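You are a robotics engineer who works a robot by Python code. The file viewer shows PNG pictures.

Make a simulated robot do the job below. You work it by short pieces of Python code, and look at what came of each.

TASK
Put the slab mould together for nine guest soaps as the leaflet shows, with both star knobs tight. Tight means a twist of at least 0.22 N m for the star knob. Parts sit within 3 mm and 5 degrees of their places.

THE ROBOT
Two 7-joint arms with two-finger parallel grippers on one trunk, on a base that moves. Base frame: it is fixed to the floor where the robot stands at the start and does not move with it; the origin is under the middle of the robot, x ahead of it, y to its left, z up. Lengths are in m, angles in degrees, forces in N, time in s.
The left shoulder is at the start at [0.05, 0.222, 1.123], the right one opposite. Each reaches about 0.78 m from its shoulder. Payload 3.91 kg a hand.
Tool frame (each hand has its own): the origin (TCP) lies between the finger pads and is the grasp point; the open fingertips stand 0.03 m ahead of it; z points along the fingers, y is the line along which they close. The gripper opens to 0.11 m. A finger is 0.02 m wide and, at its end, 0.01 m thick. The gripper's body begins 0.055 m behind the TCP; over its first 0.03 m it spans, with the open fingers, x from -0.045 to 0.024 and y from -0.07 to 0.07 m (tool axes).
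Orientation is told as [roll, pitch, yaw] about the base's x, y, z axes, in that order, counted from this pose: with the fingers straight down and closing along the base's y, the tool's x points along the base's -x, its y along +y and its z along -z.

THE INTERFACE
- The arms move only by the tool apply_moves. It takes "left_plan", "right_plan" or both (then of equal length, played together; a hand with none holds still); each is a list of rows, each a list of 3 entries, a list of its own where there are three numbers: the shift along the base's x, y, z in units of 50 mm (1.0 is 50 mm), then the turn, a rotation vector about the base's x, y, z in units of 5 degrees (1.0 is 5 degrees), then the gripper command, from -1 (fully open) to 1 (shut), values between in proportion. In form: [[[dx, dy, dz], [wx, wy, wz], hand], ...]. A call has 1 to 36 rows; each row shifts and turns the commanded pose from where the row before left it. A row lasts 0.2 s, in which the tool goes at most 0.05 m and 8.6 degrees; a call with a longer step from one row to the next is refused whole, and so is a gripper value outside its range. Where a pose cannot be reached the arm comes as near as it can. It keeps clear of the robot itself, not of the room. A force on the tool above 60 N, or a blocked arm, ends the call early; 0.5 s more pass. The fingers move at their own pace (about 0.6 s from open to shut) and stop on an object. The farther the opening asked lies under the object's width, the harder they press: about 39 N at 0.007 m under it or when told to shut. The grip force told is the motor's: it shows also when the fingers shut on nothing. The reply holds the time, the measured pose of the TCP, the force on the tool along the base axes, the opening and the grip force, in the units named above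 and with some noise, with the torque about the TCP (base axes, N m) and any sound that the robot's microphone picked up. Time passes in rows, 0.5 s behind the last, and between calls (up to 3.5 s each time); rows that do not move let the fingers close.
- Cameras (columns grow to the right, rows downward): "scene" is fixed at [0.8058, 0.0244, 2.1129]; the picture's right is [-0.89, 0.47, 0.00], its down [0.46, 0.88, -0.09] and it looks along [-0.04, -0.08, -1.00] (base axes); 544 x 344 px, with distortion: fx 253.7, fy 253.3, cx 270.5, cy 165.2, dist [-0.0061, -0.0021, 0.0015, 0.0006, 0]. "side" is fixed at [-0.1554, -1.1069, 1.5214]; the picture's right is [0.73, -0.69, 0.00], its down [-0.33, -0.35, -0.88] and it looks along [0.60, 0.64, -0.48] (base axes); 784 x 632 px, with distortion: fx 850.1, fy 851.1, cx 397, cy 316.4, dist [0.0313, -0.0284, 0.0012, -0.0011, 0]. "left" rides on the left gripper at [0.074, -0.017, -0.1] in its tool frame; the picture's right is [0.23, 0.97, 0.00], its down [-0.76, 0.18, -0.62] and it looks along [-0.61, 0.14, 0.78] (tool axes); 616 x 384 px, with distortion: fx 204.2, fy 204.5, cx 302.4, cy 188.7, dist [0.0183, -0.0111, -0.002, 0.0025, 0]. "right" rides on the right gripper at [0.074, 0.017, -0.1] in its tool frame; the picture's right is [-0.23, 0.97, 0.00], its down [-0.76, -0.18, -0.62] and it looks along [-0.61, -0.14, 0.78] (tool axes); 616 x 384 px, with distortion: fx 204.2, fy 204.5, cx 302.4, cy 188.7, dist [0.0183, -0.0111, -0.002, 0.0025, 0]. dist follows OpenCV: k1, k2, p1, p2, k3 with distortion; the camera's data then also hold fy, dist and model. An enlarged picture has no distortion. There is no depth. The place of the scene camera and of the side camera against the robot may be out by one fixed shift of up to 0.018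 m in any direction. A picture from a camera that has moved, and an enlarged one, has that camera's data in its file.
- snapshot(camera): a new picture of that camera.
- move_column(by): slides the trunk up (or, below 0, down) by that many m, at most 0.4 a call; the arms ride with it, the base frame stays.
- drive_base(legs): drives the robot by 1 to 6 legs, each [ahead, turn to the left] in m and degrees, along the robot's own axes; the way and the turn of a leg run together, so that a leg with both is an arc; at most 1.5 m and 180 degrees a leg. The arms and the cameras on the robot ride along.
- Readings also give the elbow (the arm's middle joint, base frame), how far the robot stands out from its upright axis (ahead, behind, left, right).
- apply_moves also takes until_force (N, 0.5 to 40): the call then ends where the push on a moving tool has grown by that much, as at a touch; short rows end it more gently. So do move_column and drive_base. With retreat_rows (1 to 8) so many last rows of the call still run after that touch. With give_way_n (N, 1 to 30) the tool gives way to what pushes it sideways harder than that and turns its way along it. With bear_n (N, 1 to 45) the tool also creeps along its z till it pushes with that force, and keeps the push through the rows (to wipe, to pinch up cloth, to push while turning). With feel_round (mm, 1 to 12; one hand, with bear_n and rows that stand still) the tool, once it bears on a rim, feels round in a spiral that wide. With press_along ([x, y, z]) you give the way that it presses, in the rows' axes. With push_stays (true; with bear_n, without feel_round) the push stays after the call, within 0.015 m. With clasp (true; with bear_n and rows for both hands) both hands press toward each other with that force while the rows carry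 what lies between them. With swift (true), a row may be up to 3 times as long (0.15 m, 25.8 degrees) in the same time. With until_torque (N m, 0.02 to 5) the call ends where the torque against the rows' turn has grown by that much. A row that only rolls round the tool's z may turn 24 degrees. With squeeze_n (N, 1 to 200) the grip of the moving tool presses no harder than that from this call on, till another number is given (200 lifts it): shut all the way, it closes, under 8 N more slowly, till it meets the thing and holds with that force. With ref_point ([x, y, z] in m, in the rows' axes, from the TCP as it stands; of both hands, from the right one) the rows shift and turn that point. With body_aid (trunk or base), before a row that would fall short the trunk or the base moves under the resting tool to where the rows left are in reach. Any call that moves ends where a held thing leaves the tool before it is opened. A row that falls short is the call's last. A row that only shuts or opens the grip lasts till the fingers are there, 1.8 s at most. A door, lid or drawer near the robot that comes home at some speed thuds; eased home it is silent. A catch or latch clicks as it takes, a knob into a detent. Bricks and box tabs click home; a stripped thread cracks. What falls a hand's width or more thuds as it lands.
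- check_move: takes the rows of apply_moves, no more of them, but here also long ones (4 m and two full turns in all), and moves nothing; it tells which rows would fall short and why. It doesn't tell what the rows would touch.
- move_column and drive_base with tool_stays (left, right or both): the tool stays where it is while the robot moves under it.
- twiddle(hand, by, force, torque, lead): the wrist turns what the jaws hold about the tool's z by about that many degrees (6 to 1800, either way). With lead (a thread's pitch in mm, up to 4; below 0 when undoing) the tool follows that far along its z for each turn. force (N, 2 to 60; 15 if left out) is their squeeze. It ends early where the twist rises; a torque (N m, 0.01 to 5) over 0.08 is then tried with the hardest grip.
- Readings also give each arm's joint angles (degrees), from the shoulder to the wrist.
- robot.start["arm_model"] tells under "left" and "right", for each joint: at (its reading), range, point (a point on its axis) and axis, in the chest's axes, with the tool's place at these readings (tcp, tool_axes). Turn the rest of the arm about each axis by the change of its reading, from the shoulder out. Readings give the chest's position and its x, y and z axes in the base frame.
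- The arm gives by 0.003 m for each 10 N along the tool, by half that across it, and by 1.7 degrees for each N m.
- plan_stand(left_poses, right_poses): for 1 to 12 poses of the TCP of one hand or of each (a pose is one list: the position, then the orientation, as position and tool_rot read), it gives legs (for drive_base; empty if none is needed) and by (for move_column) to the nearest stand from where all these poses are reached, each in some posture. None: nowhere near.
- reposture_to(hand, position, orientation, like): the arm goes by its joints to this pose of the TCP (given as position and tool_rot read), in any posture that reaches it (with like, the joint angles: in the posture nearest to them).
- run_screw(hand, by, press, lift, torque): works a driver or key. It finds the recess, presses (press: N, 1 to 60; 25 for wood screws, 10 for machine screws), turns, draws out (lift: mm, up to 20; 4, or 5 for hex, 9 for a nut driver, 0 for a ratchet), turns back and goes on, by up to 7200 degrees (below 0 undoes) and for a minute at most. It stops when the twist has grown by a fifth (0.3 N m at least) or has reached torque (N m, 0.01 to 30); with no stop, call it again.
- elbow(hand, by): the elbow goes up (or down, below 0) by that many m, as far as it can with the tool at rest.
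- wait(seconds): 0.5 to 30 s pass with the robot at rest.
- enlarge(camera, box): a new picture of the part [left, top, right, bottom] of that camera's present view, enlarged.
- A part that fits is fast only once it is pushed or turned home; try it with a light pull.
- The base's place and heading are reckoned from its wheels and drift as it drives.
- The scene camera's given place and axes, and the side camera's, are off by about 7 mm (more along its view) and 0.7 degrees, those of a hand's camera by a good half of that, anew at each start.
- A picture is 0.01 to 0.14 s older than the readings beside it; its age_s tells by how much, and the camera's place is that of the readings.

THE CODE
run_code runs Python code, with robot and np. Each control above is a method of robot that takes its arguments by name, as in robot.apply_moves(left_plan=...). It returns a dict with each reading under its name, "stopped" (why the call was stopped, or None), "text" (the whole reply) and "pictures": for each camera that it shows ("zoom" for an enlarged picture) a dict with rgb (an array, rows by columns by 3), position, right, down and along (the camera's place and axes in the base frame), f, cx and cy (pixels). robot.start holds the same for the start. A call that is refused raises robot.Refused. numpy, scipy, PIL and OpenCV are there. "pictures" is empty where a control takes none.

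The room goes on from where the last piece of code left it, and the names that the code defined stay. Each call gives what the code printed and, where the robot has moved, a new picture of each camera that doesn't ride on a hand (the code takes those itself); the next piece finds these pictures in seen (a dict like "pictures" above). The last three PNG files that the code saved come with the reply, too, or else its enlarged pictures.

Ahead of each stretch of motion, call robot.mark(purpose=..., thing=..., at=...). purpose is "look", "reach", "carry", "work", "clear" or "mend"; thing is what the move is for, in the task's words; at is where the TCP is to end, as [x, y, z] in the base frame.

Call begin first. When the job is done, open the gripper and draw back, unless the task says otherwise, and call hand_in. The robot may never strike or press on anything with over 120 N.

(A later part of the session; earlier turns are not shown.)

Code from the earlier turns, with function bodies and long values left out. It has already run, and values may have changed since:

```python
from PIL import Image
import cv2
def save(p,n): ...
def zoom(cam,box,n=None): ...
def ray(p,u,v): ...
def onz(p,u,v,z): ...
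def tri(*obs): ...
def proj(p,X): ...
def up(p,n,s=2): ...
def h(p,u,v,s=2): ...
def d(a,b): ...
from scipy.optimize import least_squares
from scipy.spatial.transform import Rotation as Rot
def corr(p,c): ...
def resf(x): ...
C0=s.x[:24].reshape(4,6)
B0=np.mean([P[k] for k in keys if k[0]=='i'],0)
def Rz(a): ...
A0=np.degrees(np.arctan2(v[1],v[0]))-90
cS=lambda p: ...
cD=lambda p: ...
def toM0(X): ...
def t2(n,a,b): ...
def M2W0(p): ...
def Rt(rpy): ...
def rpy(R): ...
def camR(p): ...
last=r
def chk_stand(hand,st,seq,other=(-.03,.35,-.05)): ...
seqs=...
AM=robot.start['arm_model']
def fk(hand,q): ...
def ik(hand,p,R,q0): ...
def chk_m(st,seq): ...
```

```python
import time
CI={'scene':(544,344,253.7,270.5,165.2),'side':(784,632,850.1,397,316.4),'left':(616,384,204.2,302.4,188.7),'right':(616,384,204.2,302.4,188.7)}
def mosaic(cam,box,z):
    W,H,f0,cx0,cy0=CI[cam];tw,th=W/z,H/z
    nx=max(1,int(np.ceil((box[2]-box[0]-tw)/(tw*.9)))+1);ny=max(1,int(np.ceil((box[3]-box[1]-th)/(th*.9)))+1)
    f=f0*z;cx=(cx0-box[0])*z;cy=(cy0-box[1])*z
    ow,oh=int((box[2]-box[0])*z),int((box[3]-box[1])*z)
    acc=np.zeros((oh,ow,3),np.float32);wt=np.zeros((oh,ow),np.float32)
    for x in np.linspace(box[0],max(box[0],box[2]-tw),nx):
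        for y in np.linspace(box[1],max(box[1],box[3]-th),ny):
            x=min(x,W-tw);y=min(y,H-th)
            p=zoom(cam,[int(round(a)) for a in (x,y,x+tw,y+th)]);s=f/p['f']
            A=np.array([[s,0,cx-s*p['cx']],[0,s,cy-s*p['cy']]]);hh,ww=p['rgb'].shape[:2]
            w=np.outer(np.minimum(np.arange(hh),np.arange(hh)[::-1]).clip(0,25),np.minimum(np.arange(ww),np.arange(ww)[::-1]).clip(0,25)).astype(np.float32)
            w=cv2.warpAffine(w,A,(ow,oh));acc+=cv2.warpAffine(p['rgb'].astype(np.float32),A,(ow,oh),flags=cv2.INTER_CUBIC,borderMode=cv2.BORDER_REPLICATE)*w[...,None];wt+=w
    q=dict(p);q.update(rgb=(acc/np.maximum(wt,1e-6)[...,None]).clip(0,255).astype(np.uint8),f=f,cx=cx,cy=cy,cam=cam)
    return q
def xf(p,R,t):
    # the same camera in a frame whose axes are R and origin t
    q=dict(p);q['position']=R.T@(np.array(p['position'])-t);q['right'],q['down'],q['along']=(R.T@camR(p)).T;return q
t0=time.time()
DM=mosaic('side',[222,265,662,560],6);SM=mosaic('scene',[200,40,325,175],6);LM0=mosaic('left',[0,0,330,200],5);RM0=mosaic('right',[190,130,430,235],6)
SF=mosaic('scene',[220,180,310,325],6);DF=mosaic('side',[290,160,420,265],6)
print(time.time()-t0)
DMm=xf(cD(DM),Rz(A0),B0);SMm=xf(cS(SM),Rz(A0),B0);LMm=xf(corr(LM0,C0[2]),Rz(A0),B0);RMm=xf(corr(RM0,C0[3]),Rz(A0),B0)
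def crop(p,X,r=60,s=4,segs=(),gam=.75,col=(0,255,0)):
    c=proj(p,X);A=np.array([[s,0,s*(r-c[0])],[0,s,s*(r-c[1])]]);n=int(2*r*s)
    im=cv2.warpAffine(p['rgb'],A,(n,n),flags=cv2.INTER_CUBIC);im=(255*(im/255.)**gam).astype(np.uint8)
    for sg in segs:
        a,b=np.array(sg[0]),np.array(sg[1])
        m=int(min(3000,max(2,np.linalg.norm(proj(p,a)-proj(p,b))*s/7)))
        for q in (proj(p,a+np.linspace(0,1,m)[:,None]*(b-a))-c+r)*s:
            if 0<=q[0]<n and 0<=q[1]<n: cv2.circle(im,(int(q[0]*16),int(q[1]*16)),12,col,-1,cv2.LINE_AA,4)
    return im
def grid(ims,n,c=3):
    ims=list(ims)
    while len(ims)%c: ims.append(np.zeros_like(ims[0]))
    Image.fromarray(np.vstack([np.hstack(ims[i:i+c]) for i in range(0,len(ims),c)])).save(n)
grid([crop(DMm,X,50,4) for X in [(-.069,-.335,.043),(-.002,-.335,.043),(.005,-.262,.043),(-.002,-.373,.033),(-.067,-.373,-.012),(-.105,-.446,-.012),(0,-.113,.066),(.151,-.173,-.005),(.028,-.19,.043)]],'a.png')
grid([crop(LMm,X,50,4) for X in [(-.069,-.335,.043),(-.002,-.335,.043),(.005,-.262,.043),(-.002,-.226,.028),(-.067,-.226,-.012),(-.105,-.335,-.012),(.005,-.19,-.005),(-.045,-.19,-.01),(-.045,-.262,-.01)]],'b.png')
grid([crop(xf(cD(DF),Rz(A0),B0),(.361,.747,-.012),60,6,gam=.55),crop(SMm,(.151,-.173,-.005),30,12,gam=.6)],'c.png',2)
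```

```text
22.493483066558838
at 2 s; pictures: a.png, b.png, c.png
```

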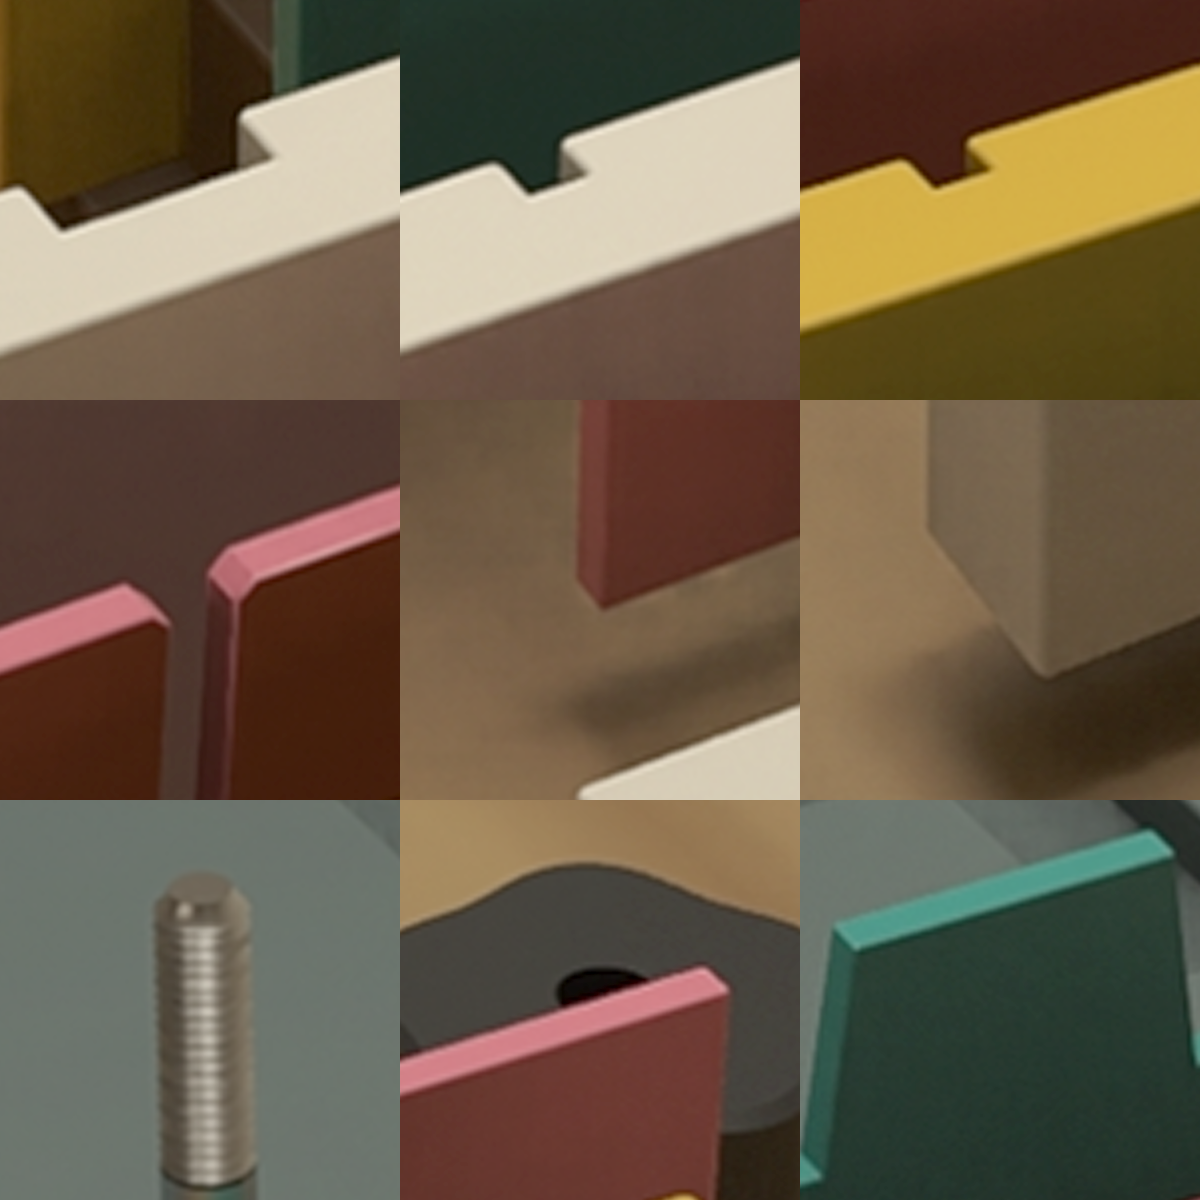

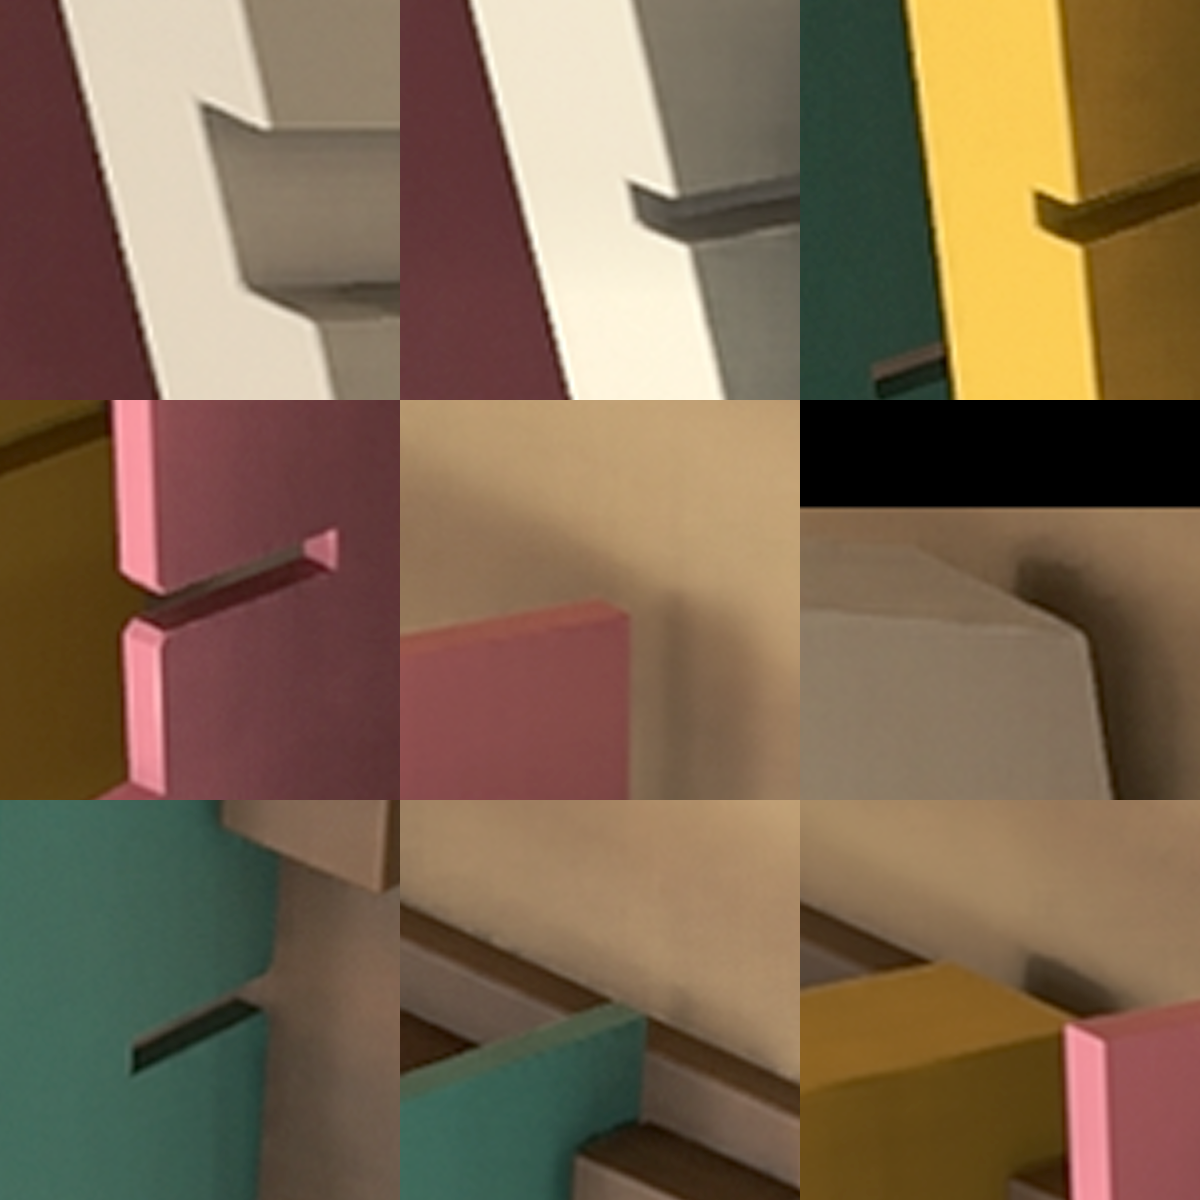

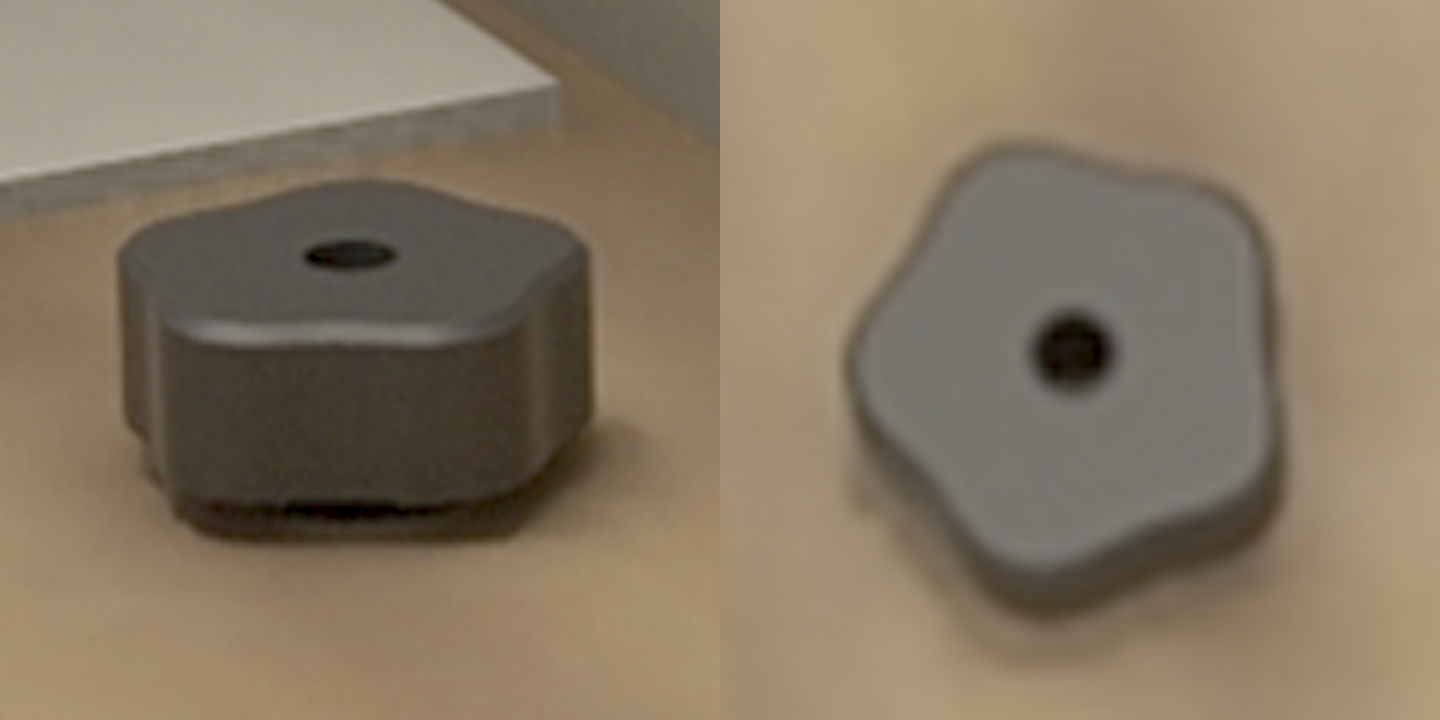

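```python
from scipy.ndimage import map_coordinates,gaussian_filter1d
def T6(x):
    T=np.eye(4);T[:3,:3]=Rot.from_rotvec(x[3:6]).as_matrix();T[:3,3]=x[:3];return T
def TT(p,R):
    T=np.eye(4);T[:3,:3]=R;T[:3,3]=p;return T
def Tcam(p): return TT(p['position'],camR(p))
def withT(p,T):
    q=dict(p);q['position']=T[:3,3];q['right'],q['down'],q['along']=T[:3,:3].T;return q
inv=np.linalg.inv
# geometry
G={'base':np.array([.0956,.1416,.069,.0912,.0815,.1037,.135,.005]), # ou ov iu iv gu gv gend depth
   'W':np.array([.1338,.0055,.057,.0912,.1037,.0305,.002,.005,.004]), # half len, half t, height, big groove from,to, slot pos, slot half w, big depth, slot depth
   'Y':np.array([.0738,.0055,.057,.023,.002,.004]),
   'P':np.array([.0952,.0015,.049,.0305,.002,.011,.016]),
   'G':np.array([.0727,.0015,.049,.023,.002,.011,.016])}
def poly(pp,z=0,pol=1,closed=True):
    n=len(pp);return [([*pp[i],z],[*pp[(i+1)%n],z],pol,None) for i in range(n if closed else n-1)]
def model(t,g):
    # segments: (a,b,pol,normals); pol=1: the bright top face lies to the left of a->b seen from above
    if t=='base':
        ou,ov,iu,iv,gu,gv,ge,gd=g
        S=poly([(-ou,-ov),(ou,-ov),(ou,ov),(-ou,ov)],pol=0)+poly([(-iu,-iv),(iu,-iv),(iu,iv),(-iu,iv)])
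        S+=poly([(-gu,-ge),(-gu,ge),(-iu,ge),(-iu,gv),(iu,gv),(iu,ge),(gu,ge),(gu,-ge),(iu,-ge),(iu,-gv),(-iu,-gv),(-iu,-ge)])
        S+=poly([(-iu,-iv),(-iu,iv),(iu,iv),(iu,-iv)],z=-gd)
        return S
    L,t2_,H=g[:3]
    if t in 'WY':
        if t=='W': n=[(g[4],g[3],g[7]),(g[5]+g[6],g[5]-g[6],g[8])]
        else: n=[(g[3]+g[4],g[3]-g[4],g[5])]
        n=n+[(-b,-a,dd) for a,b,dd in n[::-1]];pp=[(-L,-t2_),(L,-t2_),(L,t2_)]
        for a,b,dd in n: pp+=[(a,t2_),(a,t2_-dd),(b,t2_-dd),(b,t2_)]
        S=poly(pp+[(-L,t2_)])
    else:
        w=g[5];w2=w+.004
        S=poly([(w2,-t2_),(L,-t2_),(L,t2_),(w2,t2_)],closed=False)+poly([(-w2,t2_),(-L,t2_),(-L,-t2_),(-w2,-t2_)],closed=False)+poly([(-w,-t2_),(w,-t2_),(w,t2_),(-w,t2_)],z=g[6])
        zz=(-.003,-H/2+.002) if t=='P' else (-H/2-.002,-H+.003)
        for sa in (1,-1):
            for sb in (1,-1):
                for sn in (1,-1):
                    x=sa*g[3]+sb*g[4];S.append(([x,sn*t2_,zz[0]],[x,sn*t2_,zz[1]],0,[0,sn,0]))
    for sa in (1,-1):
        for sn in (1,-1): S.append(([sa*L,sn*t2_,0],[sa*L,sn*t2_,-H],0,None))
        S.append(([-L,sa*t2_,-H],[L,sa*t2_,-H],0,[0,sa,0])); S.append(([sa*L,-t2_,-H],[sa*L,t2_,-H],0,[sa,0,0]))
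    return S
def boxes(t,g):
    e=.00015
    if t=='base': return [([-g[2]+e,-g[3]+e,-.02],[g[2]-e,g[3]-e,-e])]+[([-.005,s*.1132-.005,0],[.005,s*.1132+.005,.076]) for s in (1,-1)]
    if t in 'WY': return [([-g[0]+e,-g[1]+e,-g[2]+e],[g[0]-e,g[1]-e,-e])]
    return [([-g[0]+e,-g[1]+e,-g[2]+e],[g[0]-e,g[1]-e,-e]),([-g[5]+e,-g[1]+e,-e],[g[5]-e,g[1]-e,g[6]-e])]
def hand_boxes(w):
    o=[([-.05,-.08,-.2],[.026,.08,-.053])]
    for s in (1,-1):
        for th,z1,xw in ((.013,.032,.012),(.02,.012,.014)):
            y=sorted([s*(w/2-.001),s*(w/2+th)]);o.append(([-xw,y[0],-.06],[xw,y[1],z1]))
    return o
def hidden(X,o,BX):
    hd=np.zeros(len(X),bool)
    for Ti,lo,hi in BX:
        a=X@Ti[:3,:3].T+Ti[:3,3];dd=(Ti[:3,:3]@o+Ti[:3,3])-a;dd[np.abs(dd)<1e-12]=1e-12
        t1=(np.array(lo)-a)/dd;t2_=(np.array(hi)-a)/dd;tn=np.minimum(t1,t2_).max(1);tf=np.maximum(t1,t2_).min(1)
        hd|=(tn<tf)&(tf>0)&(tn<1)
    return hd
X={('g',k):v.copy() for k,v in G.items()}   # parameters
PR={('g',k):(v.copy(),np.full(len(v),.001)) for k,v in G.items()}
def addp(k,sd,val=None):
    sd=np.array(sd,float);X[k]=np.zeros(len(sd)) if val is None else np.array(val,float);PR[k]=(X[k].copy(),sd)
def sd6(a,b): return [a]*3+[np.radians(b)]*3
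IT={}  # name -> (type, nominal pose, holder)
def additem(n,t,p,yaw,sd=(.002,.002,.001,.01,.003,.01),hold=None,T=None):
    IT[n]=(t,TT(p,Rz(yaw)) if T is None else T,hold);addp(('i',n),sd)
def Ttool(V,hand=None):
    hand=hand or V['cam'];T=STN[V['st']]@T6(X[('st',V['st'],hand)])@STR[V['st']]@V['tool'][hand]
    k=('e',V['pose'],hand)
    return T@T6(X[k]) if k in X else T
def Tview(V):
    c=V['cam']
    return CN[c]@T6(X[('c',c)]) if c in ('scene','side') else Ttool(V)@CN[c]@T6(X[('c',c)])
def Titem(n,V=None):
    t,T,hold=IT[n];T=T@T6(X[('i',n)]);return Ttool(V,hold)@T if hold else T
def vp(V): return withT(V['p'],Tview(V))
def wsegs(n,V=None):
    T=Titem(n,V);t=IT[n][0]
    return [(T[:3,:3]@a+T[:3,3],T[:3,:3]@b+T[:3,3],pol,None if nn is None else T[:3,:3]@nn) for a,b,pol,nn in model(t,X[('g',t)])]
def measure(V,mm=1.5,thr=3,only=None):
    p=vp(V);o=p['position'];im=V['p']['rgb'].astype(np.float32);Hh,Ww=im.shape[:2];BX=[]
    for n in V['items']:
        Ti=inv(Titem(n,V));BX+=[(Ti,lo,hi) for lo,hi in boxes(IT[n][0],X[('g',IT[n][0])])]
    for hd in V['tool']:
        Ti=inv(Ttool(V,hd));BX+=[(Ti,lo,hi) for lo,hi in hand_boxes(V['w'][hd])]
    out={} if only is None else {k:v for k,v in V.get('m',{}).items() if k not in only}
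    for n in V['items']:
        if only is not None and n not in only: continue
        rows=[]
        for si,(a,b,pol,nn) in enumerate(wsegs(n,V)):
            if min((a-o)@p['along'],(b-o)@p['along'])<.02: continue
            if nn is not None and nn@(o-a)/np.linalg.norm(o-a)<.05: continue
            pa,pb=proj(p,a),proj(p,b);Lp=np.linalg.norm(pb-pa)
            if Lp<9: continue
            tt=np.linspace(3.5/Lp,1-3.5/Lp,int(np.clip(Lp/5,3,80)));Q=a+tt[:,None]*(b-a);q=proj(p,Q)
            tg=(pb-pa)/Lp;nr=np.array([-tg[1],tg[0]]);ppm=p['f']/(((a+b)/2-o)@p['along'])/1000
            if pol:
                ins=np.cross([0,0,1],b-a);ins/=np.linalg.norm(ins)
                if (proj(p,a+ins*.001)-pa)@nr<0: nr=-nr
            Rr=max(2,mm*ppm);ok=(q[:,0]>Rr+4)&(q[:,0]<Ww-Rr-4)&(q[:,1]>Rr+4)&(q[:,1]<Hh-Rr-4)
            if ok.sum()<3: continue
            ok&=~hidden(Q,o,BX)
            if ok.sum()<3: continue
            q=q[ok];ss=np.arange(-Rr-2,Rr+2.01,.25)
            C=q[:,None,None]+ss[None,:,None,None]*nr+np.array([-1.5,0,1.5])[None,None,:,None]*tg
            pr=np.stack([map_coordinates(im[...,c],[C[...,1],C[...,0]],order=1).mean(2) for c in range(3)],-1)
            gr=gaussian_filter1d(pr,2.5,axis=1,order=1,mode='nearest')*4
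            sc=gr.mean(2) if pol else np.linalg.norm(gr,axis=2)/1.7
            pk=(sc[:,1:-1]>=sc[:,2:])&(sc[:,1:-1]>sc[:,:-2])&(np.abs(ss[1:-1])<=Rr)
            w=np.where(pk,sc[:,1:-1],0)*np.exp(-.5*(ss[1:-1]/(Rr*.8))**2);j=w.argmax(1)+1;i=np.arange(len(q))
            good=(w.max(1)>0)&(sc[i,j]>thr*.6)&(pr.max(2).min(1)>0)
            if good.sum()<max(3,.3*len(q)): continue
            off=(ss[j]+.25*.5*(sc[i,j-1]-sc[i,j+1])/(sc[i,j-1]-2*sc[i,j]+sc[i,j+1]-1e-9))[good];q=q[good];l=(q-pa)@tg
            best=None;rng=np.random.default_rng(0)
            for _ in range(25):
                i1,i2=rng.choice(len(l),2,replace=False);k=(off[i2]-off[i1])/(l[i2]-l[i1])
                if abs(k)>.06: k=0
                inl=np.abs(off-off[i1]-k*(l-l[i1]))<.45
                if best is None or inl.sum()>best.sum(): best=inl
            if best.sum()<max(3,.5*len(l)): continue
            e=(q+off[:,None]*nr)[best];k=1 if len(e)<6 else 2 if len(e)<25 else 3
            for ch in np.array_split(e,k): rows.append([si,*ch.mean(0),np.hypot(.3,.05*ppm)*(1 if pol else 1.4)*(1.4 if len(e)<6 else 1)])
        if rows: out[n]=np.array(rows)
    V['m']=out
_mc={}
def marr(t):
    key=(t,X[('g',t)].tobytes())
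    if key not in _mc:
        if len(_mc)>500: _mc.clear()
        _mc[key]=np.array([[s[0],s[1]] for s in model(t,X[('g',t)])],float)
    return _mc[key]
def vres(V,split=False):
    Ti=inv(Tview(V));p=V['p'];r={}
    for n,m in V['m'].items():
        T=Ti@Titem(n,V);S=marr(IT[n][0])[m[:,0].astype(int)]@T[:3,:3].T+T[:3,3]
        N=np.cross(S[:,0],S[:,1]);N/=np.linalg.norm(N[:,:2],axis=1)[:,None]
        r[n]=(N[:,0]*(m[:,1]-p['cx'])+N[:,1]*(m[:,2]-p['cy'])+N[:,2]*p['f'])/m[:,3]
    return r if split else (np.concatenate(list(r.values())) if r else np.zeros(0))
def deps(V):
    D={('c',V['cam'])};hs={V['cam']}&{'left','right'}
    for n in V['m']:
        D|={('i',n),('g',IT[n][0])}
        if IT[n][2]: hs.add(IT[n][2])
    for hd in hs: D|={('st',V['st'],hd),('e',V['pose'],hd)}
    return D
SD={}
def solve(Vs,free,it=6,c=1.5):
    free=[k for k in X if free(k) and any(k in deps(V) for V in Vs)];ix={};n=0
    for k in free: ix[k]=n;n+=len(X[k])
    for _ in range(it):
        A=np.zeros((n,n));b=np.zeros(n);allr=[]
        for V in Vs:
            r=vres(V);allr.append(r);J=np.zeros((len(r),n))
            for k in deps(V):
                if k not in ix: continue
                for j in range(len(X[k])):
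                    o=X[k][j];X[k][j]=o+1e-6;J[:,ix[k]+j]=(vres(V)-r)/1e-6;X[k][j]=o
            cc=max(c,1.5*np.median(np.abs(r))) if len(r) else c
            w=1/(1+(r/cc)**2);A+=J.T@(J*w[:,None]);b+=J.T@(w*r)
        for k in free:
            i=np.arange(len(X[k]))+ix[k];A[i,i]+=1/PR[k][1]**2;b[i]+=(X[k]-PR[k][0])/PR[k][1]**2
        dx=-np.linalg.solve(A,b)
        for k in free: X[k]=X[k]+dx[ix[k]:ix[k]+len(X[k])]
        if np.abs(dx).max()<5e-6: break
    s_=np.sqrt(np.diag(inv(A)))
    for k in free: SD[k]=s_[ix[k]:ix[k]+len(X[k])]
    return [(len(r),round(float(np.median(np.abs(r))),2)) if len(r) else 0 for r in allr]
def over(V,n,s=1,box=None,items=None,gam=.8):
    p=vp(V);im=(255*(V['p']['rgb']/255.)**gam).astype(np.uint8)
    if box is None: box=[0,0,im.shape[1],im.shape[0]]
    A=np.array([[s,0,-s*box[0]],[0,s,-s*box[1]]],float)
    if s<1: im=cv2.GaussianBlur(im,(0,0),.4/s)
    im=cv2.warpAffine(im,A,(int((box[2]-box[0])*s),int((box[3]-box[1])*s)),flags=cv2.INTER_CUBIC)
    for k in (V['items'] if items is None else items):
        for a,b,_,_ in wsegs(k,V):
            if min((a-p['position'])@p['along'],(b-p['position'])@p['along'])<.02: continue
            qa,qb=(proj(p,np.array([a,b]))-box[:2])*s
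            for t in np.linspace(0,1,int(min(600,2+np.linalg.norm(qa-qb)/7))):
                q=qa+t*(qb-qa);cv2.circle(im,(int(q[0]*16),int(q[1]*16)),8,(0,255,0),-1,cv2.LINE_AA,4)
    Image.fromarray(im).save(n)
TWM0=TT(B0,Rz(A0))
def Tread(r,hand): return TT(r[hand+'_position'],Rt(r[hand+'_tool_rot']))
CN={'scene':Tcam(SMm),'side':Tcam(DMm),'left':inv(Tread(last,'left'))@Tcam(LM0),'right':inv(Tread(last,'right'))@Tcam(RM0)}
print(CN['left'],CN['right'])
for c in ('scene','side'): addp(('c',c),sd6(.005,.3))
for c in ('left','right'): addp(('c',c),sd6(.003,.4))
STN={0:np.eye(4)};STR={0:inv(TWM0)}
for hd,cc,pp in (('left',LMm,LM0),('right',RMm,RM0)):
    addp(('st',0,hd),sd6(.003,.2));D_=Tcam(cc)@inv(STR[0]@Tcam(pp));X[('st',0,hd)]=np.r_[D_[:3,3],Rot.from_matrix(D_[:3,:3]).as_rotvec()]
additem('base','base',[0,0,0],0,sd=[1e-6]*6)
rack=['W1','Y1','P1','W2','G1','Y2','P2','G2']
for i,n in enumerate(rack): additem(n,n[0],[.0282,-.4458+i*.03655,.043 if n[0] in 'WY' else .035],0)
tools0={'left':Tcam(LM0)@inv(CN['left']),'right':Tcam(RM0)@inv(CN['right'])}
V0=[dict(p=p,cam=p['cam'],st=0,pose=0,tool=tools0,w={'left':.11,'right':.11},items=['base']+rack) for p in (SM,DM,LM0,RM0)]
for mm in (1.5,.8,.6):
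    for V in V0: measure(V,mm)
    print(solve(V0,lambda k:True))
for k in X: print(k,X[k]*1000)
over(V0[1],'a.png',.55);over(V0[2],'b.png',.9)
```

```text
[[ 0.2273 -0.761  -0.6076  0.0734]
 [ 0.9738  0.1782  0.1411 -0.0173]
 [ 0.0009 -0.6238  0.7816 -0.1005]
 [ 0.      0.      0.      1.    ]] [[-0.2257 -0.7621 -0.6069  0.0727]
 [ 0.9742 -0.1754 -0.1421  0.0167]
 [ 0.0018 -0.6233  0.782  -0.1009]
 [ 0.      0.      0.      1.    ]]
[(204, 0.28), (299, 0.25), (217, 0.26), (172, 0.33)]
[(208, 0.28), (339, 0.24), (273, 0.23), (181, 0.29)]
[(208, 0.28), (339, 0.23), (275, 0.23), (180, 0.29)]
('g', 'base') [ 96.1611 141.8177  69.4014  91.6968  82.6455 104.9447 134.6625   5.5318]
('g', 'W') [133.9565   5.9304  55.1058  91.9406 104.7176  31.2904   1.9069   4.4622   3.4827]
('g', 'Y') [73.8474  5.9186 55.3647 23.8278  1.933   3.4984]
('g', 'P') [95.2729  1.5032 47.3781 31.2736  1.9807 10.9545 15.9199]
('g', 'G') [72.9358  1.5048 47.3253 21.8555  0.0154 10.9374 15.8946]
('c', 'scene') [-0.9344 -0.1265  0.5147 -0.1547  0.874   0.2543]
('c', 'side') [-2.2255  0.0842  0.2601 -0.0965  1.744  -0.4745]
('c', 'left') [ 0.8483 -0.6329  0.6442  0.3467 -0.0963  4.1933]
('c', 'right') [-1.9385  0.7794 -0.2958 -2.9666 -0.6273 -0.0681]
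('st', 0, 'left') [-0.4709  0.7113 -0.8987  0.0703 -0.2274 -1.0669]
('st', 0, 'right') [ 0.4558 -1.9321  0.7157  0.8595 -0.1485  0.8967]
('i', 'base') [ 0. -0.  0. -0.  0.  0.]
('i', 'W1') [-0.2906  0.4013 -0.2728  0.11    0.16   -0.0721]
('i', 'Y1') [-0.2927  0.6698 -0.2845 -3.0347 -0.5693 -0.5281]
('i', 'P1') [-0.3142 -0.8816 -0.0826 34.8597  0.2135 -0.0745]
('i', 'W2') [-0.3148  1.0247 -0.2402 -0.4057 -0.014   0.0127]
('i', 'G1') [-0.3443 -0.4796 -0.0149 35.8262  0.0855 -0.3008]
('i', 'Y2') [-0.3214  1.4124 -0.1794  0.9843 -0.3341 -0.084 ]
('i', 'P2') [-0.3288 -0.0714 -0.0364 35.1989  0.4135 -0.0487]
('i', 'G2') [-0.2887  0.1396 -0.0049 37.0609  0.3017  0.3945]
at 2 s; pictures: a.png, b.png
```

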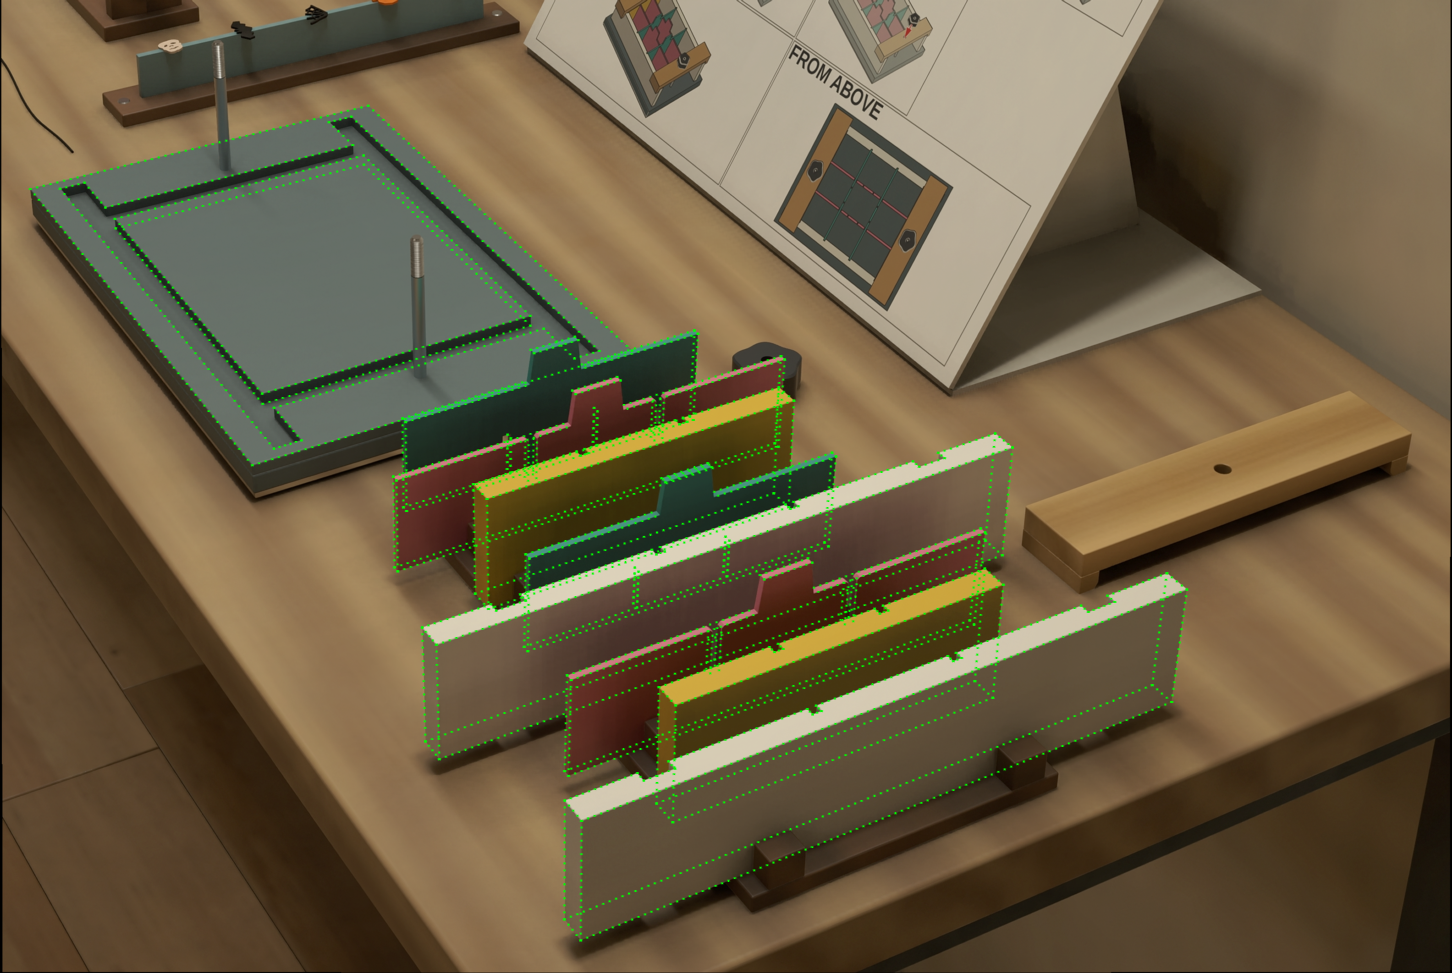

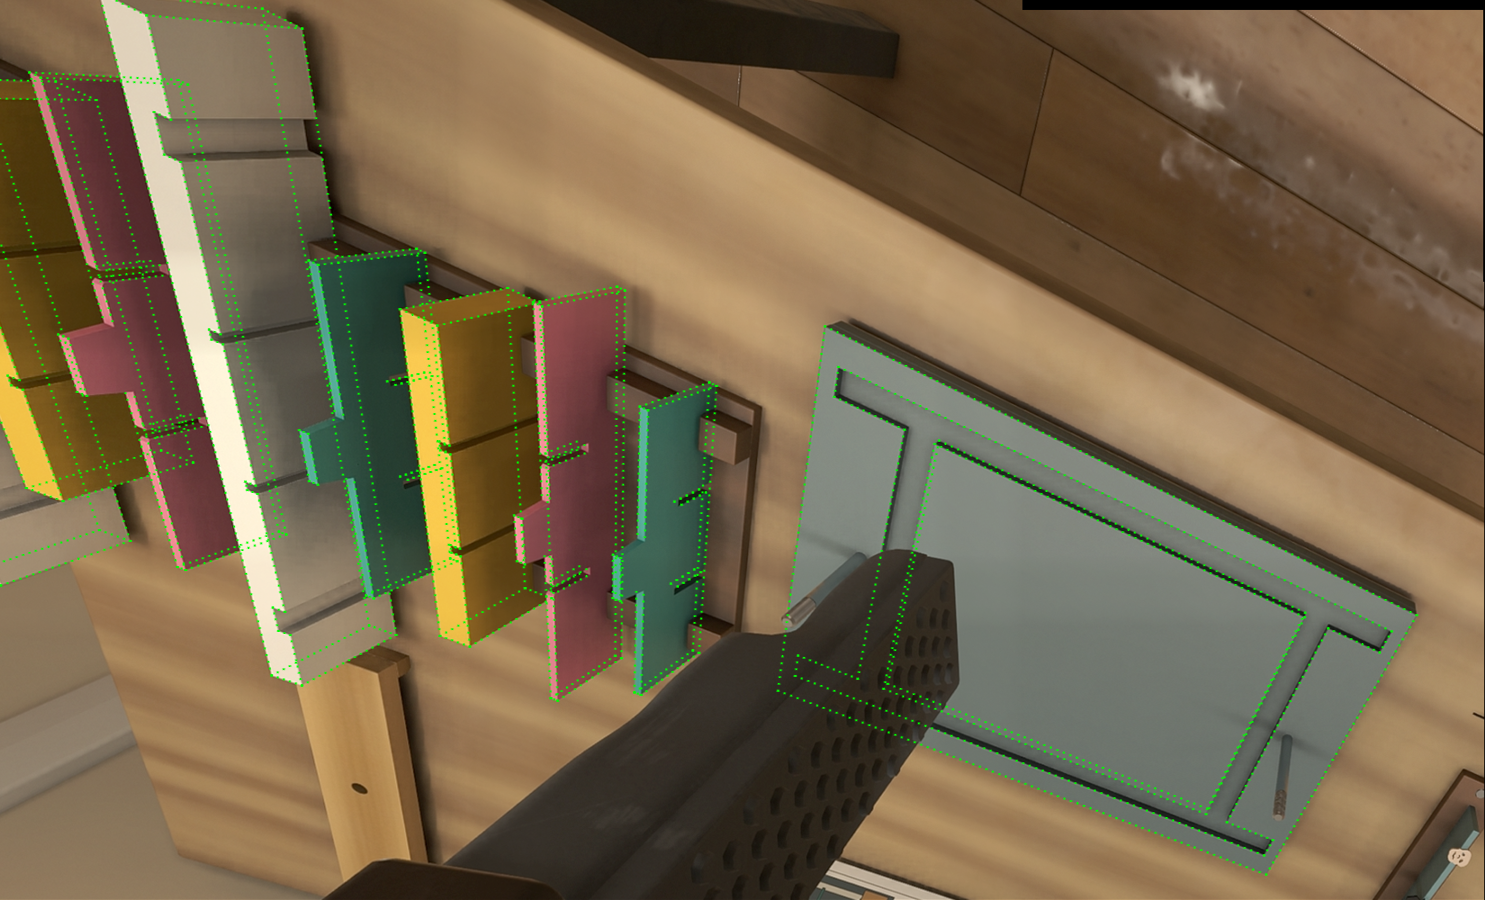

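```python
X[('g','G')][3:5]=[.02383,.00198];PR[('g','G')][0][3:5]=[.02383,.00198];PR[('g','G')][1][3:5]=[.0002,.00005]
def upd(r,show=True):
    global last
    last=r
    if r['stopped']: print('STOPPED:',r['stopped'])
    ex=[l for l in r['text'].split('\n') if not l.startswith(('time_s','left_','right_','trunk travel','robot x','stands out','chest '))]
    if ex and show: print('\n'.join(ex))
    return r
robot.mark(purpose='reach',thing='side wall in the rack',at=[float(a) for a in M2W0([.028,-.3351,.05])])
upd(robot.drive_base(legs=[[0,-32],[.233,0],[0,32]]))
print(last['text'])
x,y,hd=last['robot x, y, heading'];print(toM0([x,y,B0[2]]),hd-A0)
```

```text
time_s: 6.5
left_position: [0.5921, -0.1741, 1.1669]
left_tool_rot: [0.0, 0.0, -0.7]
left_contact_force: [-0.1, -0.2, -0.7]
left_moment: [-0.01, 0.02, 0.0]
left_gripper_width: 0.1098
left_grasp_force: 0.1
left_joint angles: [113.9, 0.6, -75.5, 70.7, -70.9, 110.7, -103.2]
left_elbow: [0.5183, 0.0832, 1.2492]
right_position: [0.4645, -0.4163, 1.1805]
right_tool_rot: [0.0, 0.1, -0.9]
right_contact_force: [0.3, -0.1, 0.4]
right_moment: [-0.01, 0.03, -0.02]
right_gripper_width: 0.1099
right_grasp_force: 0.1
right_joint angles: [3.7, 123.0, 32.6, 116.5, -43.3, 102.0, -139.3]
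right_elbow: [0.2408, -0.585, 1.2956]
trunk travel left (down, up): [-0.365, 0.117]
robot x, y, heading: [0.193, -0.1193, -0.9]
stands out: [0.445, 0.293, 0.293, 0.54]
chest position: [0.193, -0.1179, 1.1239]
chest axes: [[0.9999, -0.0145, 0.0], [0.0145, 0.9999, 0.0], [0.0, 0.0, 1.0]]
[-0.3744 -0.057   0.    ] 13.098115743551778
at 6 s; pictures: scene, side
```

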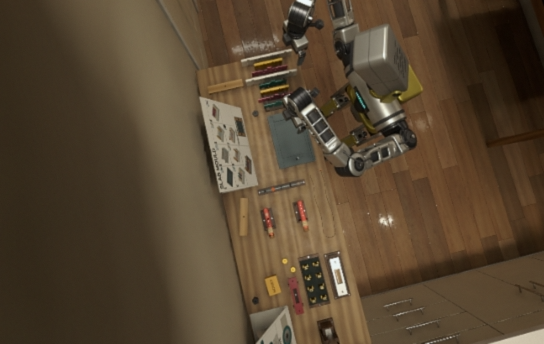

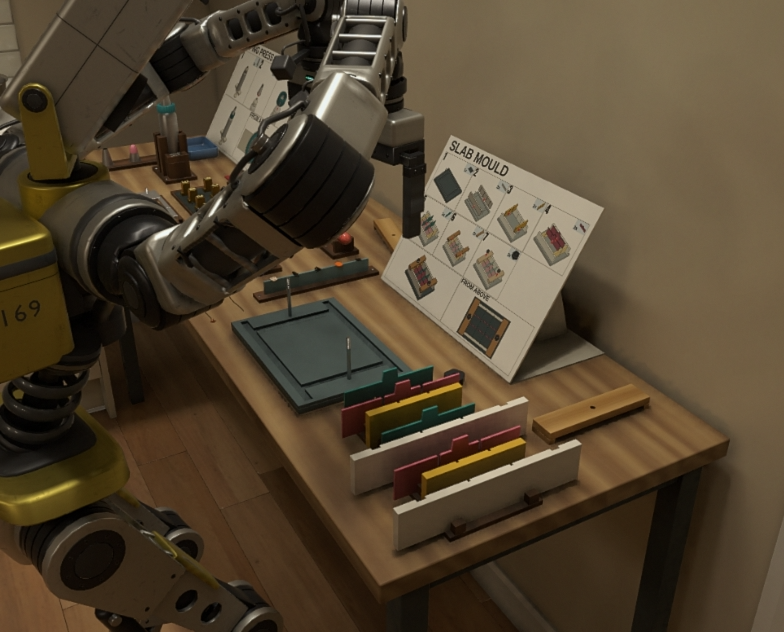

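```python
ST=1;STN[1]=np.eye(4);STR[1]=inv(TWM0)
for hd in ('left','right'): addp(('st',1,hd),[.02,.02,.003,.003,.003,.03])
POSE=[0];AV=[]
def grab(cams,items,z=3,boxes_={},wait=True):
    if wait: upd(robot.wait(seconds=.5))
    POSE[0]+=1;ps={};tools={}
    for c in cams:
        if c in ('left','right'): ps[c]=mosaic(c,boxes_.get(c,[20,0,596,240]),z)
        else: ps[c]=mosaic(c,boxes_.get(c,{'side':[222,240,440,420],'scene':[250,104,338,172]}[c]),6)
    for hd in ('left','right'):
        p=ps[hd] if hd in ps else robot.snapshot(camera=hd)['pictures'][hd]
        tools[hd]=Tcam(p)@inv(CN[hd]);addp(('e',POSE[0],hd),sd6(.0004,.08))
    return [dict(p=ps[c],cam=c,st=ST,pose=POSE[0],tool=tools,w={hd:last[hd+'_gripper_width'] for hd in tools},items=list(items),q={hd:last[hd+'_joint angles'] for hd in tools}) for c in cams]
V1=grab(['left','right'],['base']+rack)
over(V1[0],'a.png',.8);over(V1[1],'b.png',.8)
```

```text
at 7 s; pictures: scene, side, a.png, b.png
```

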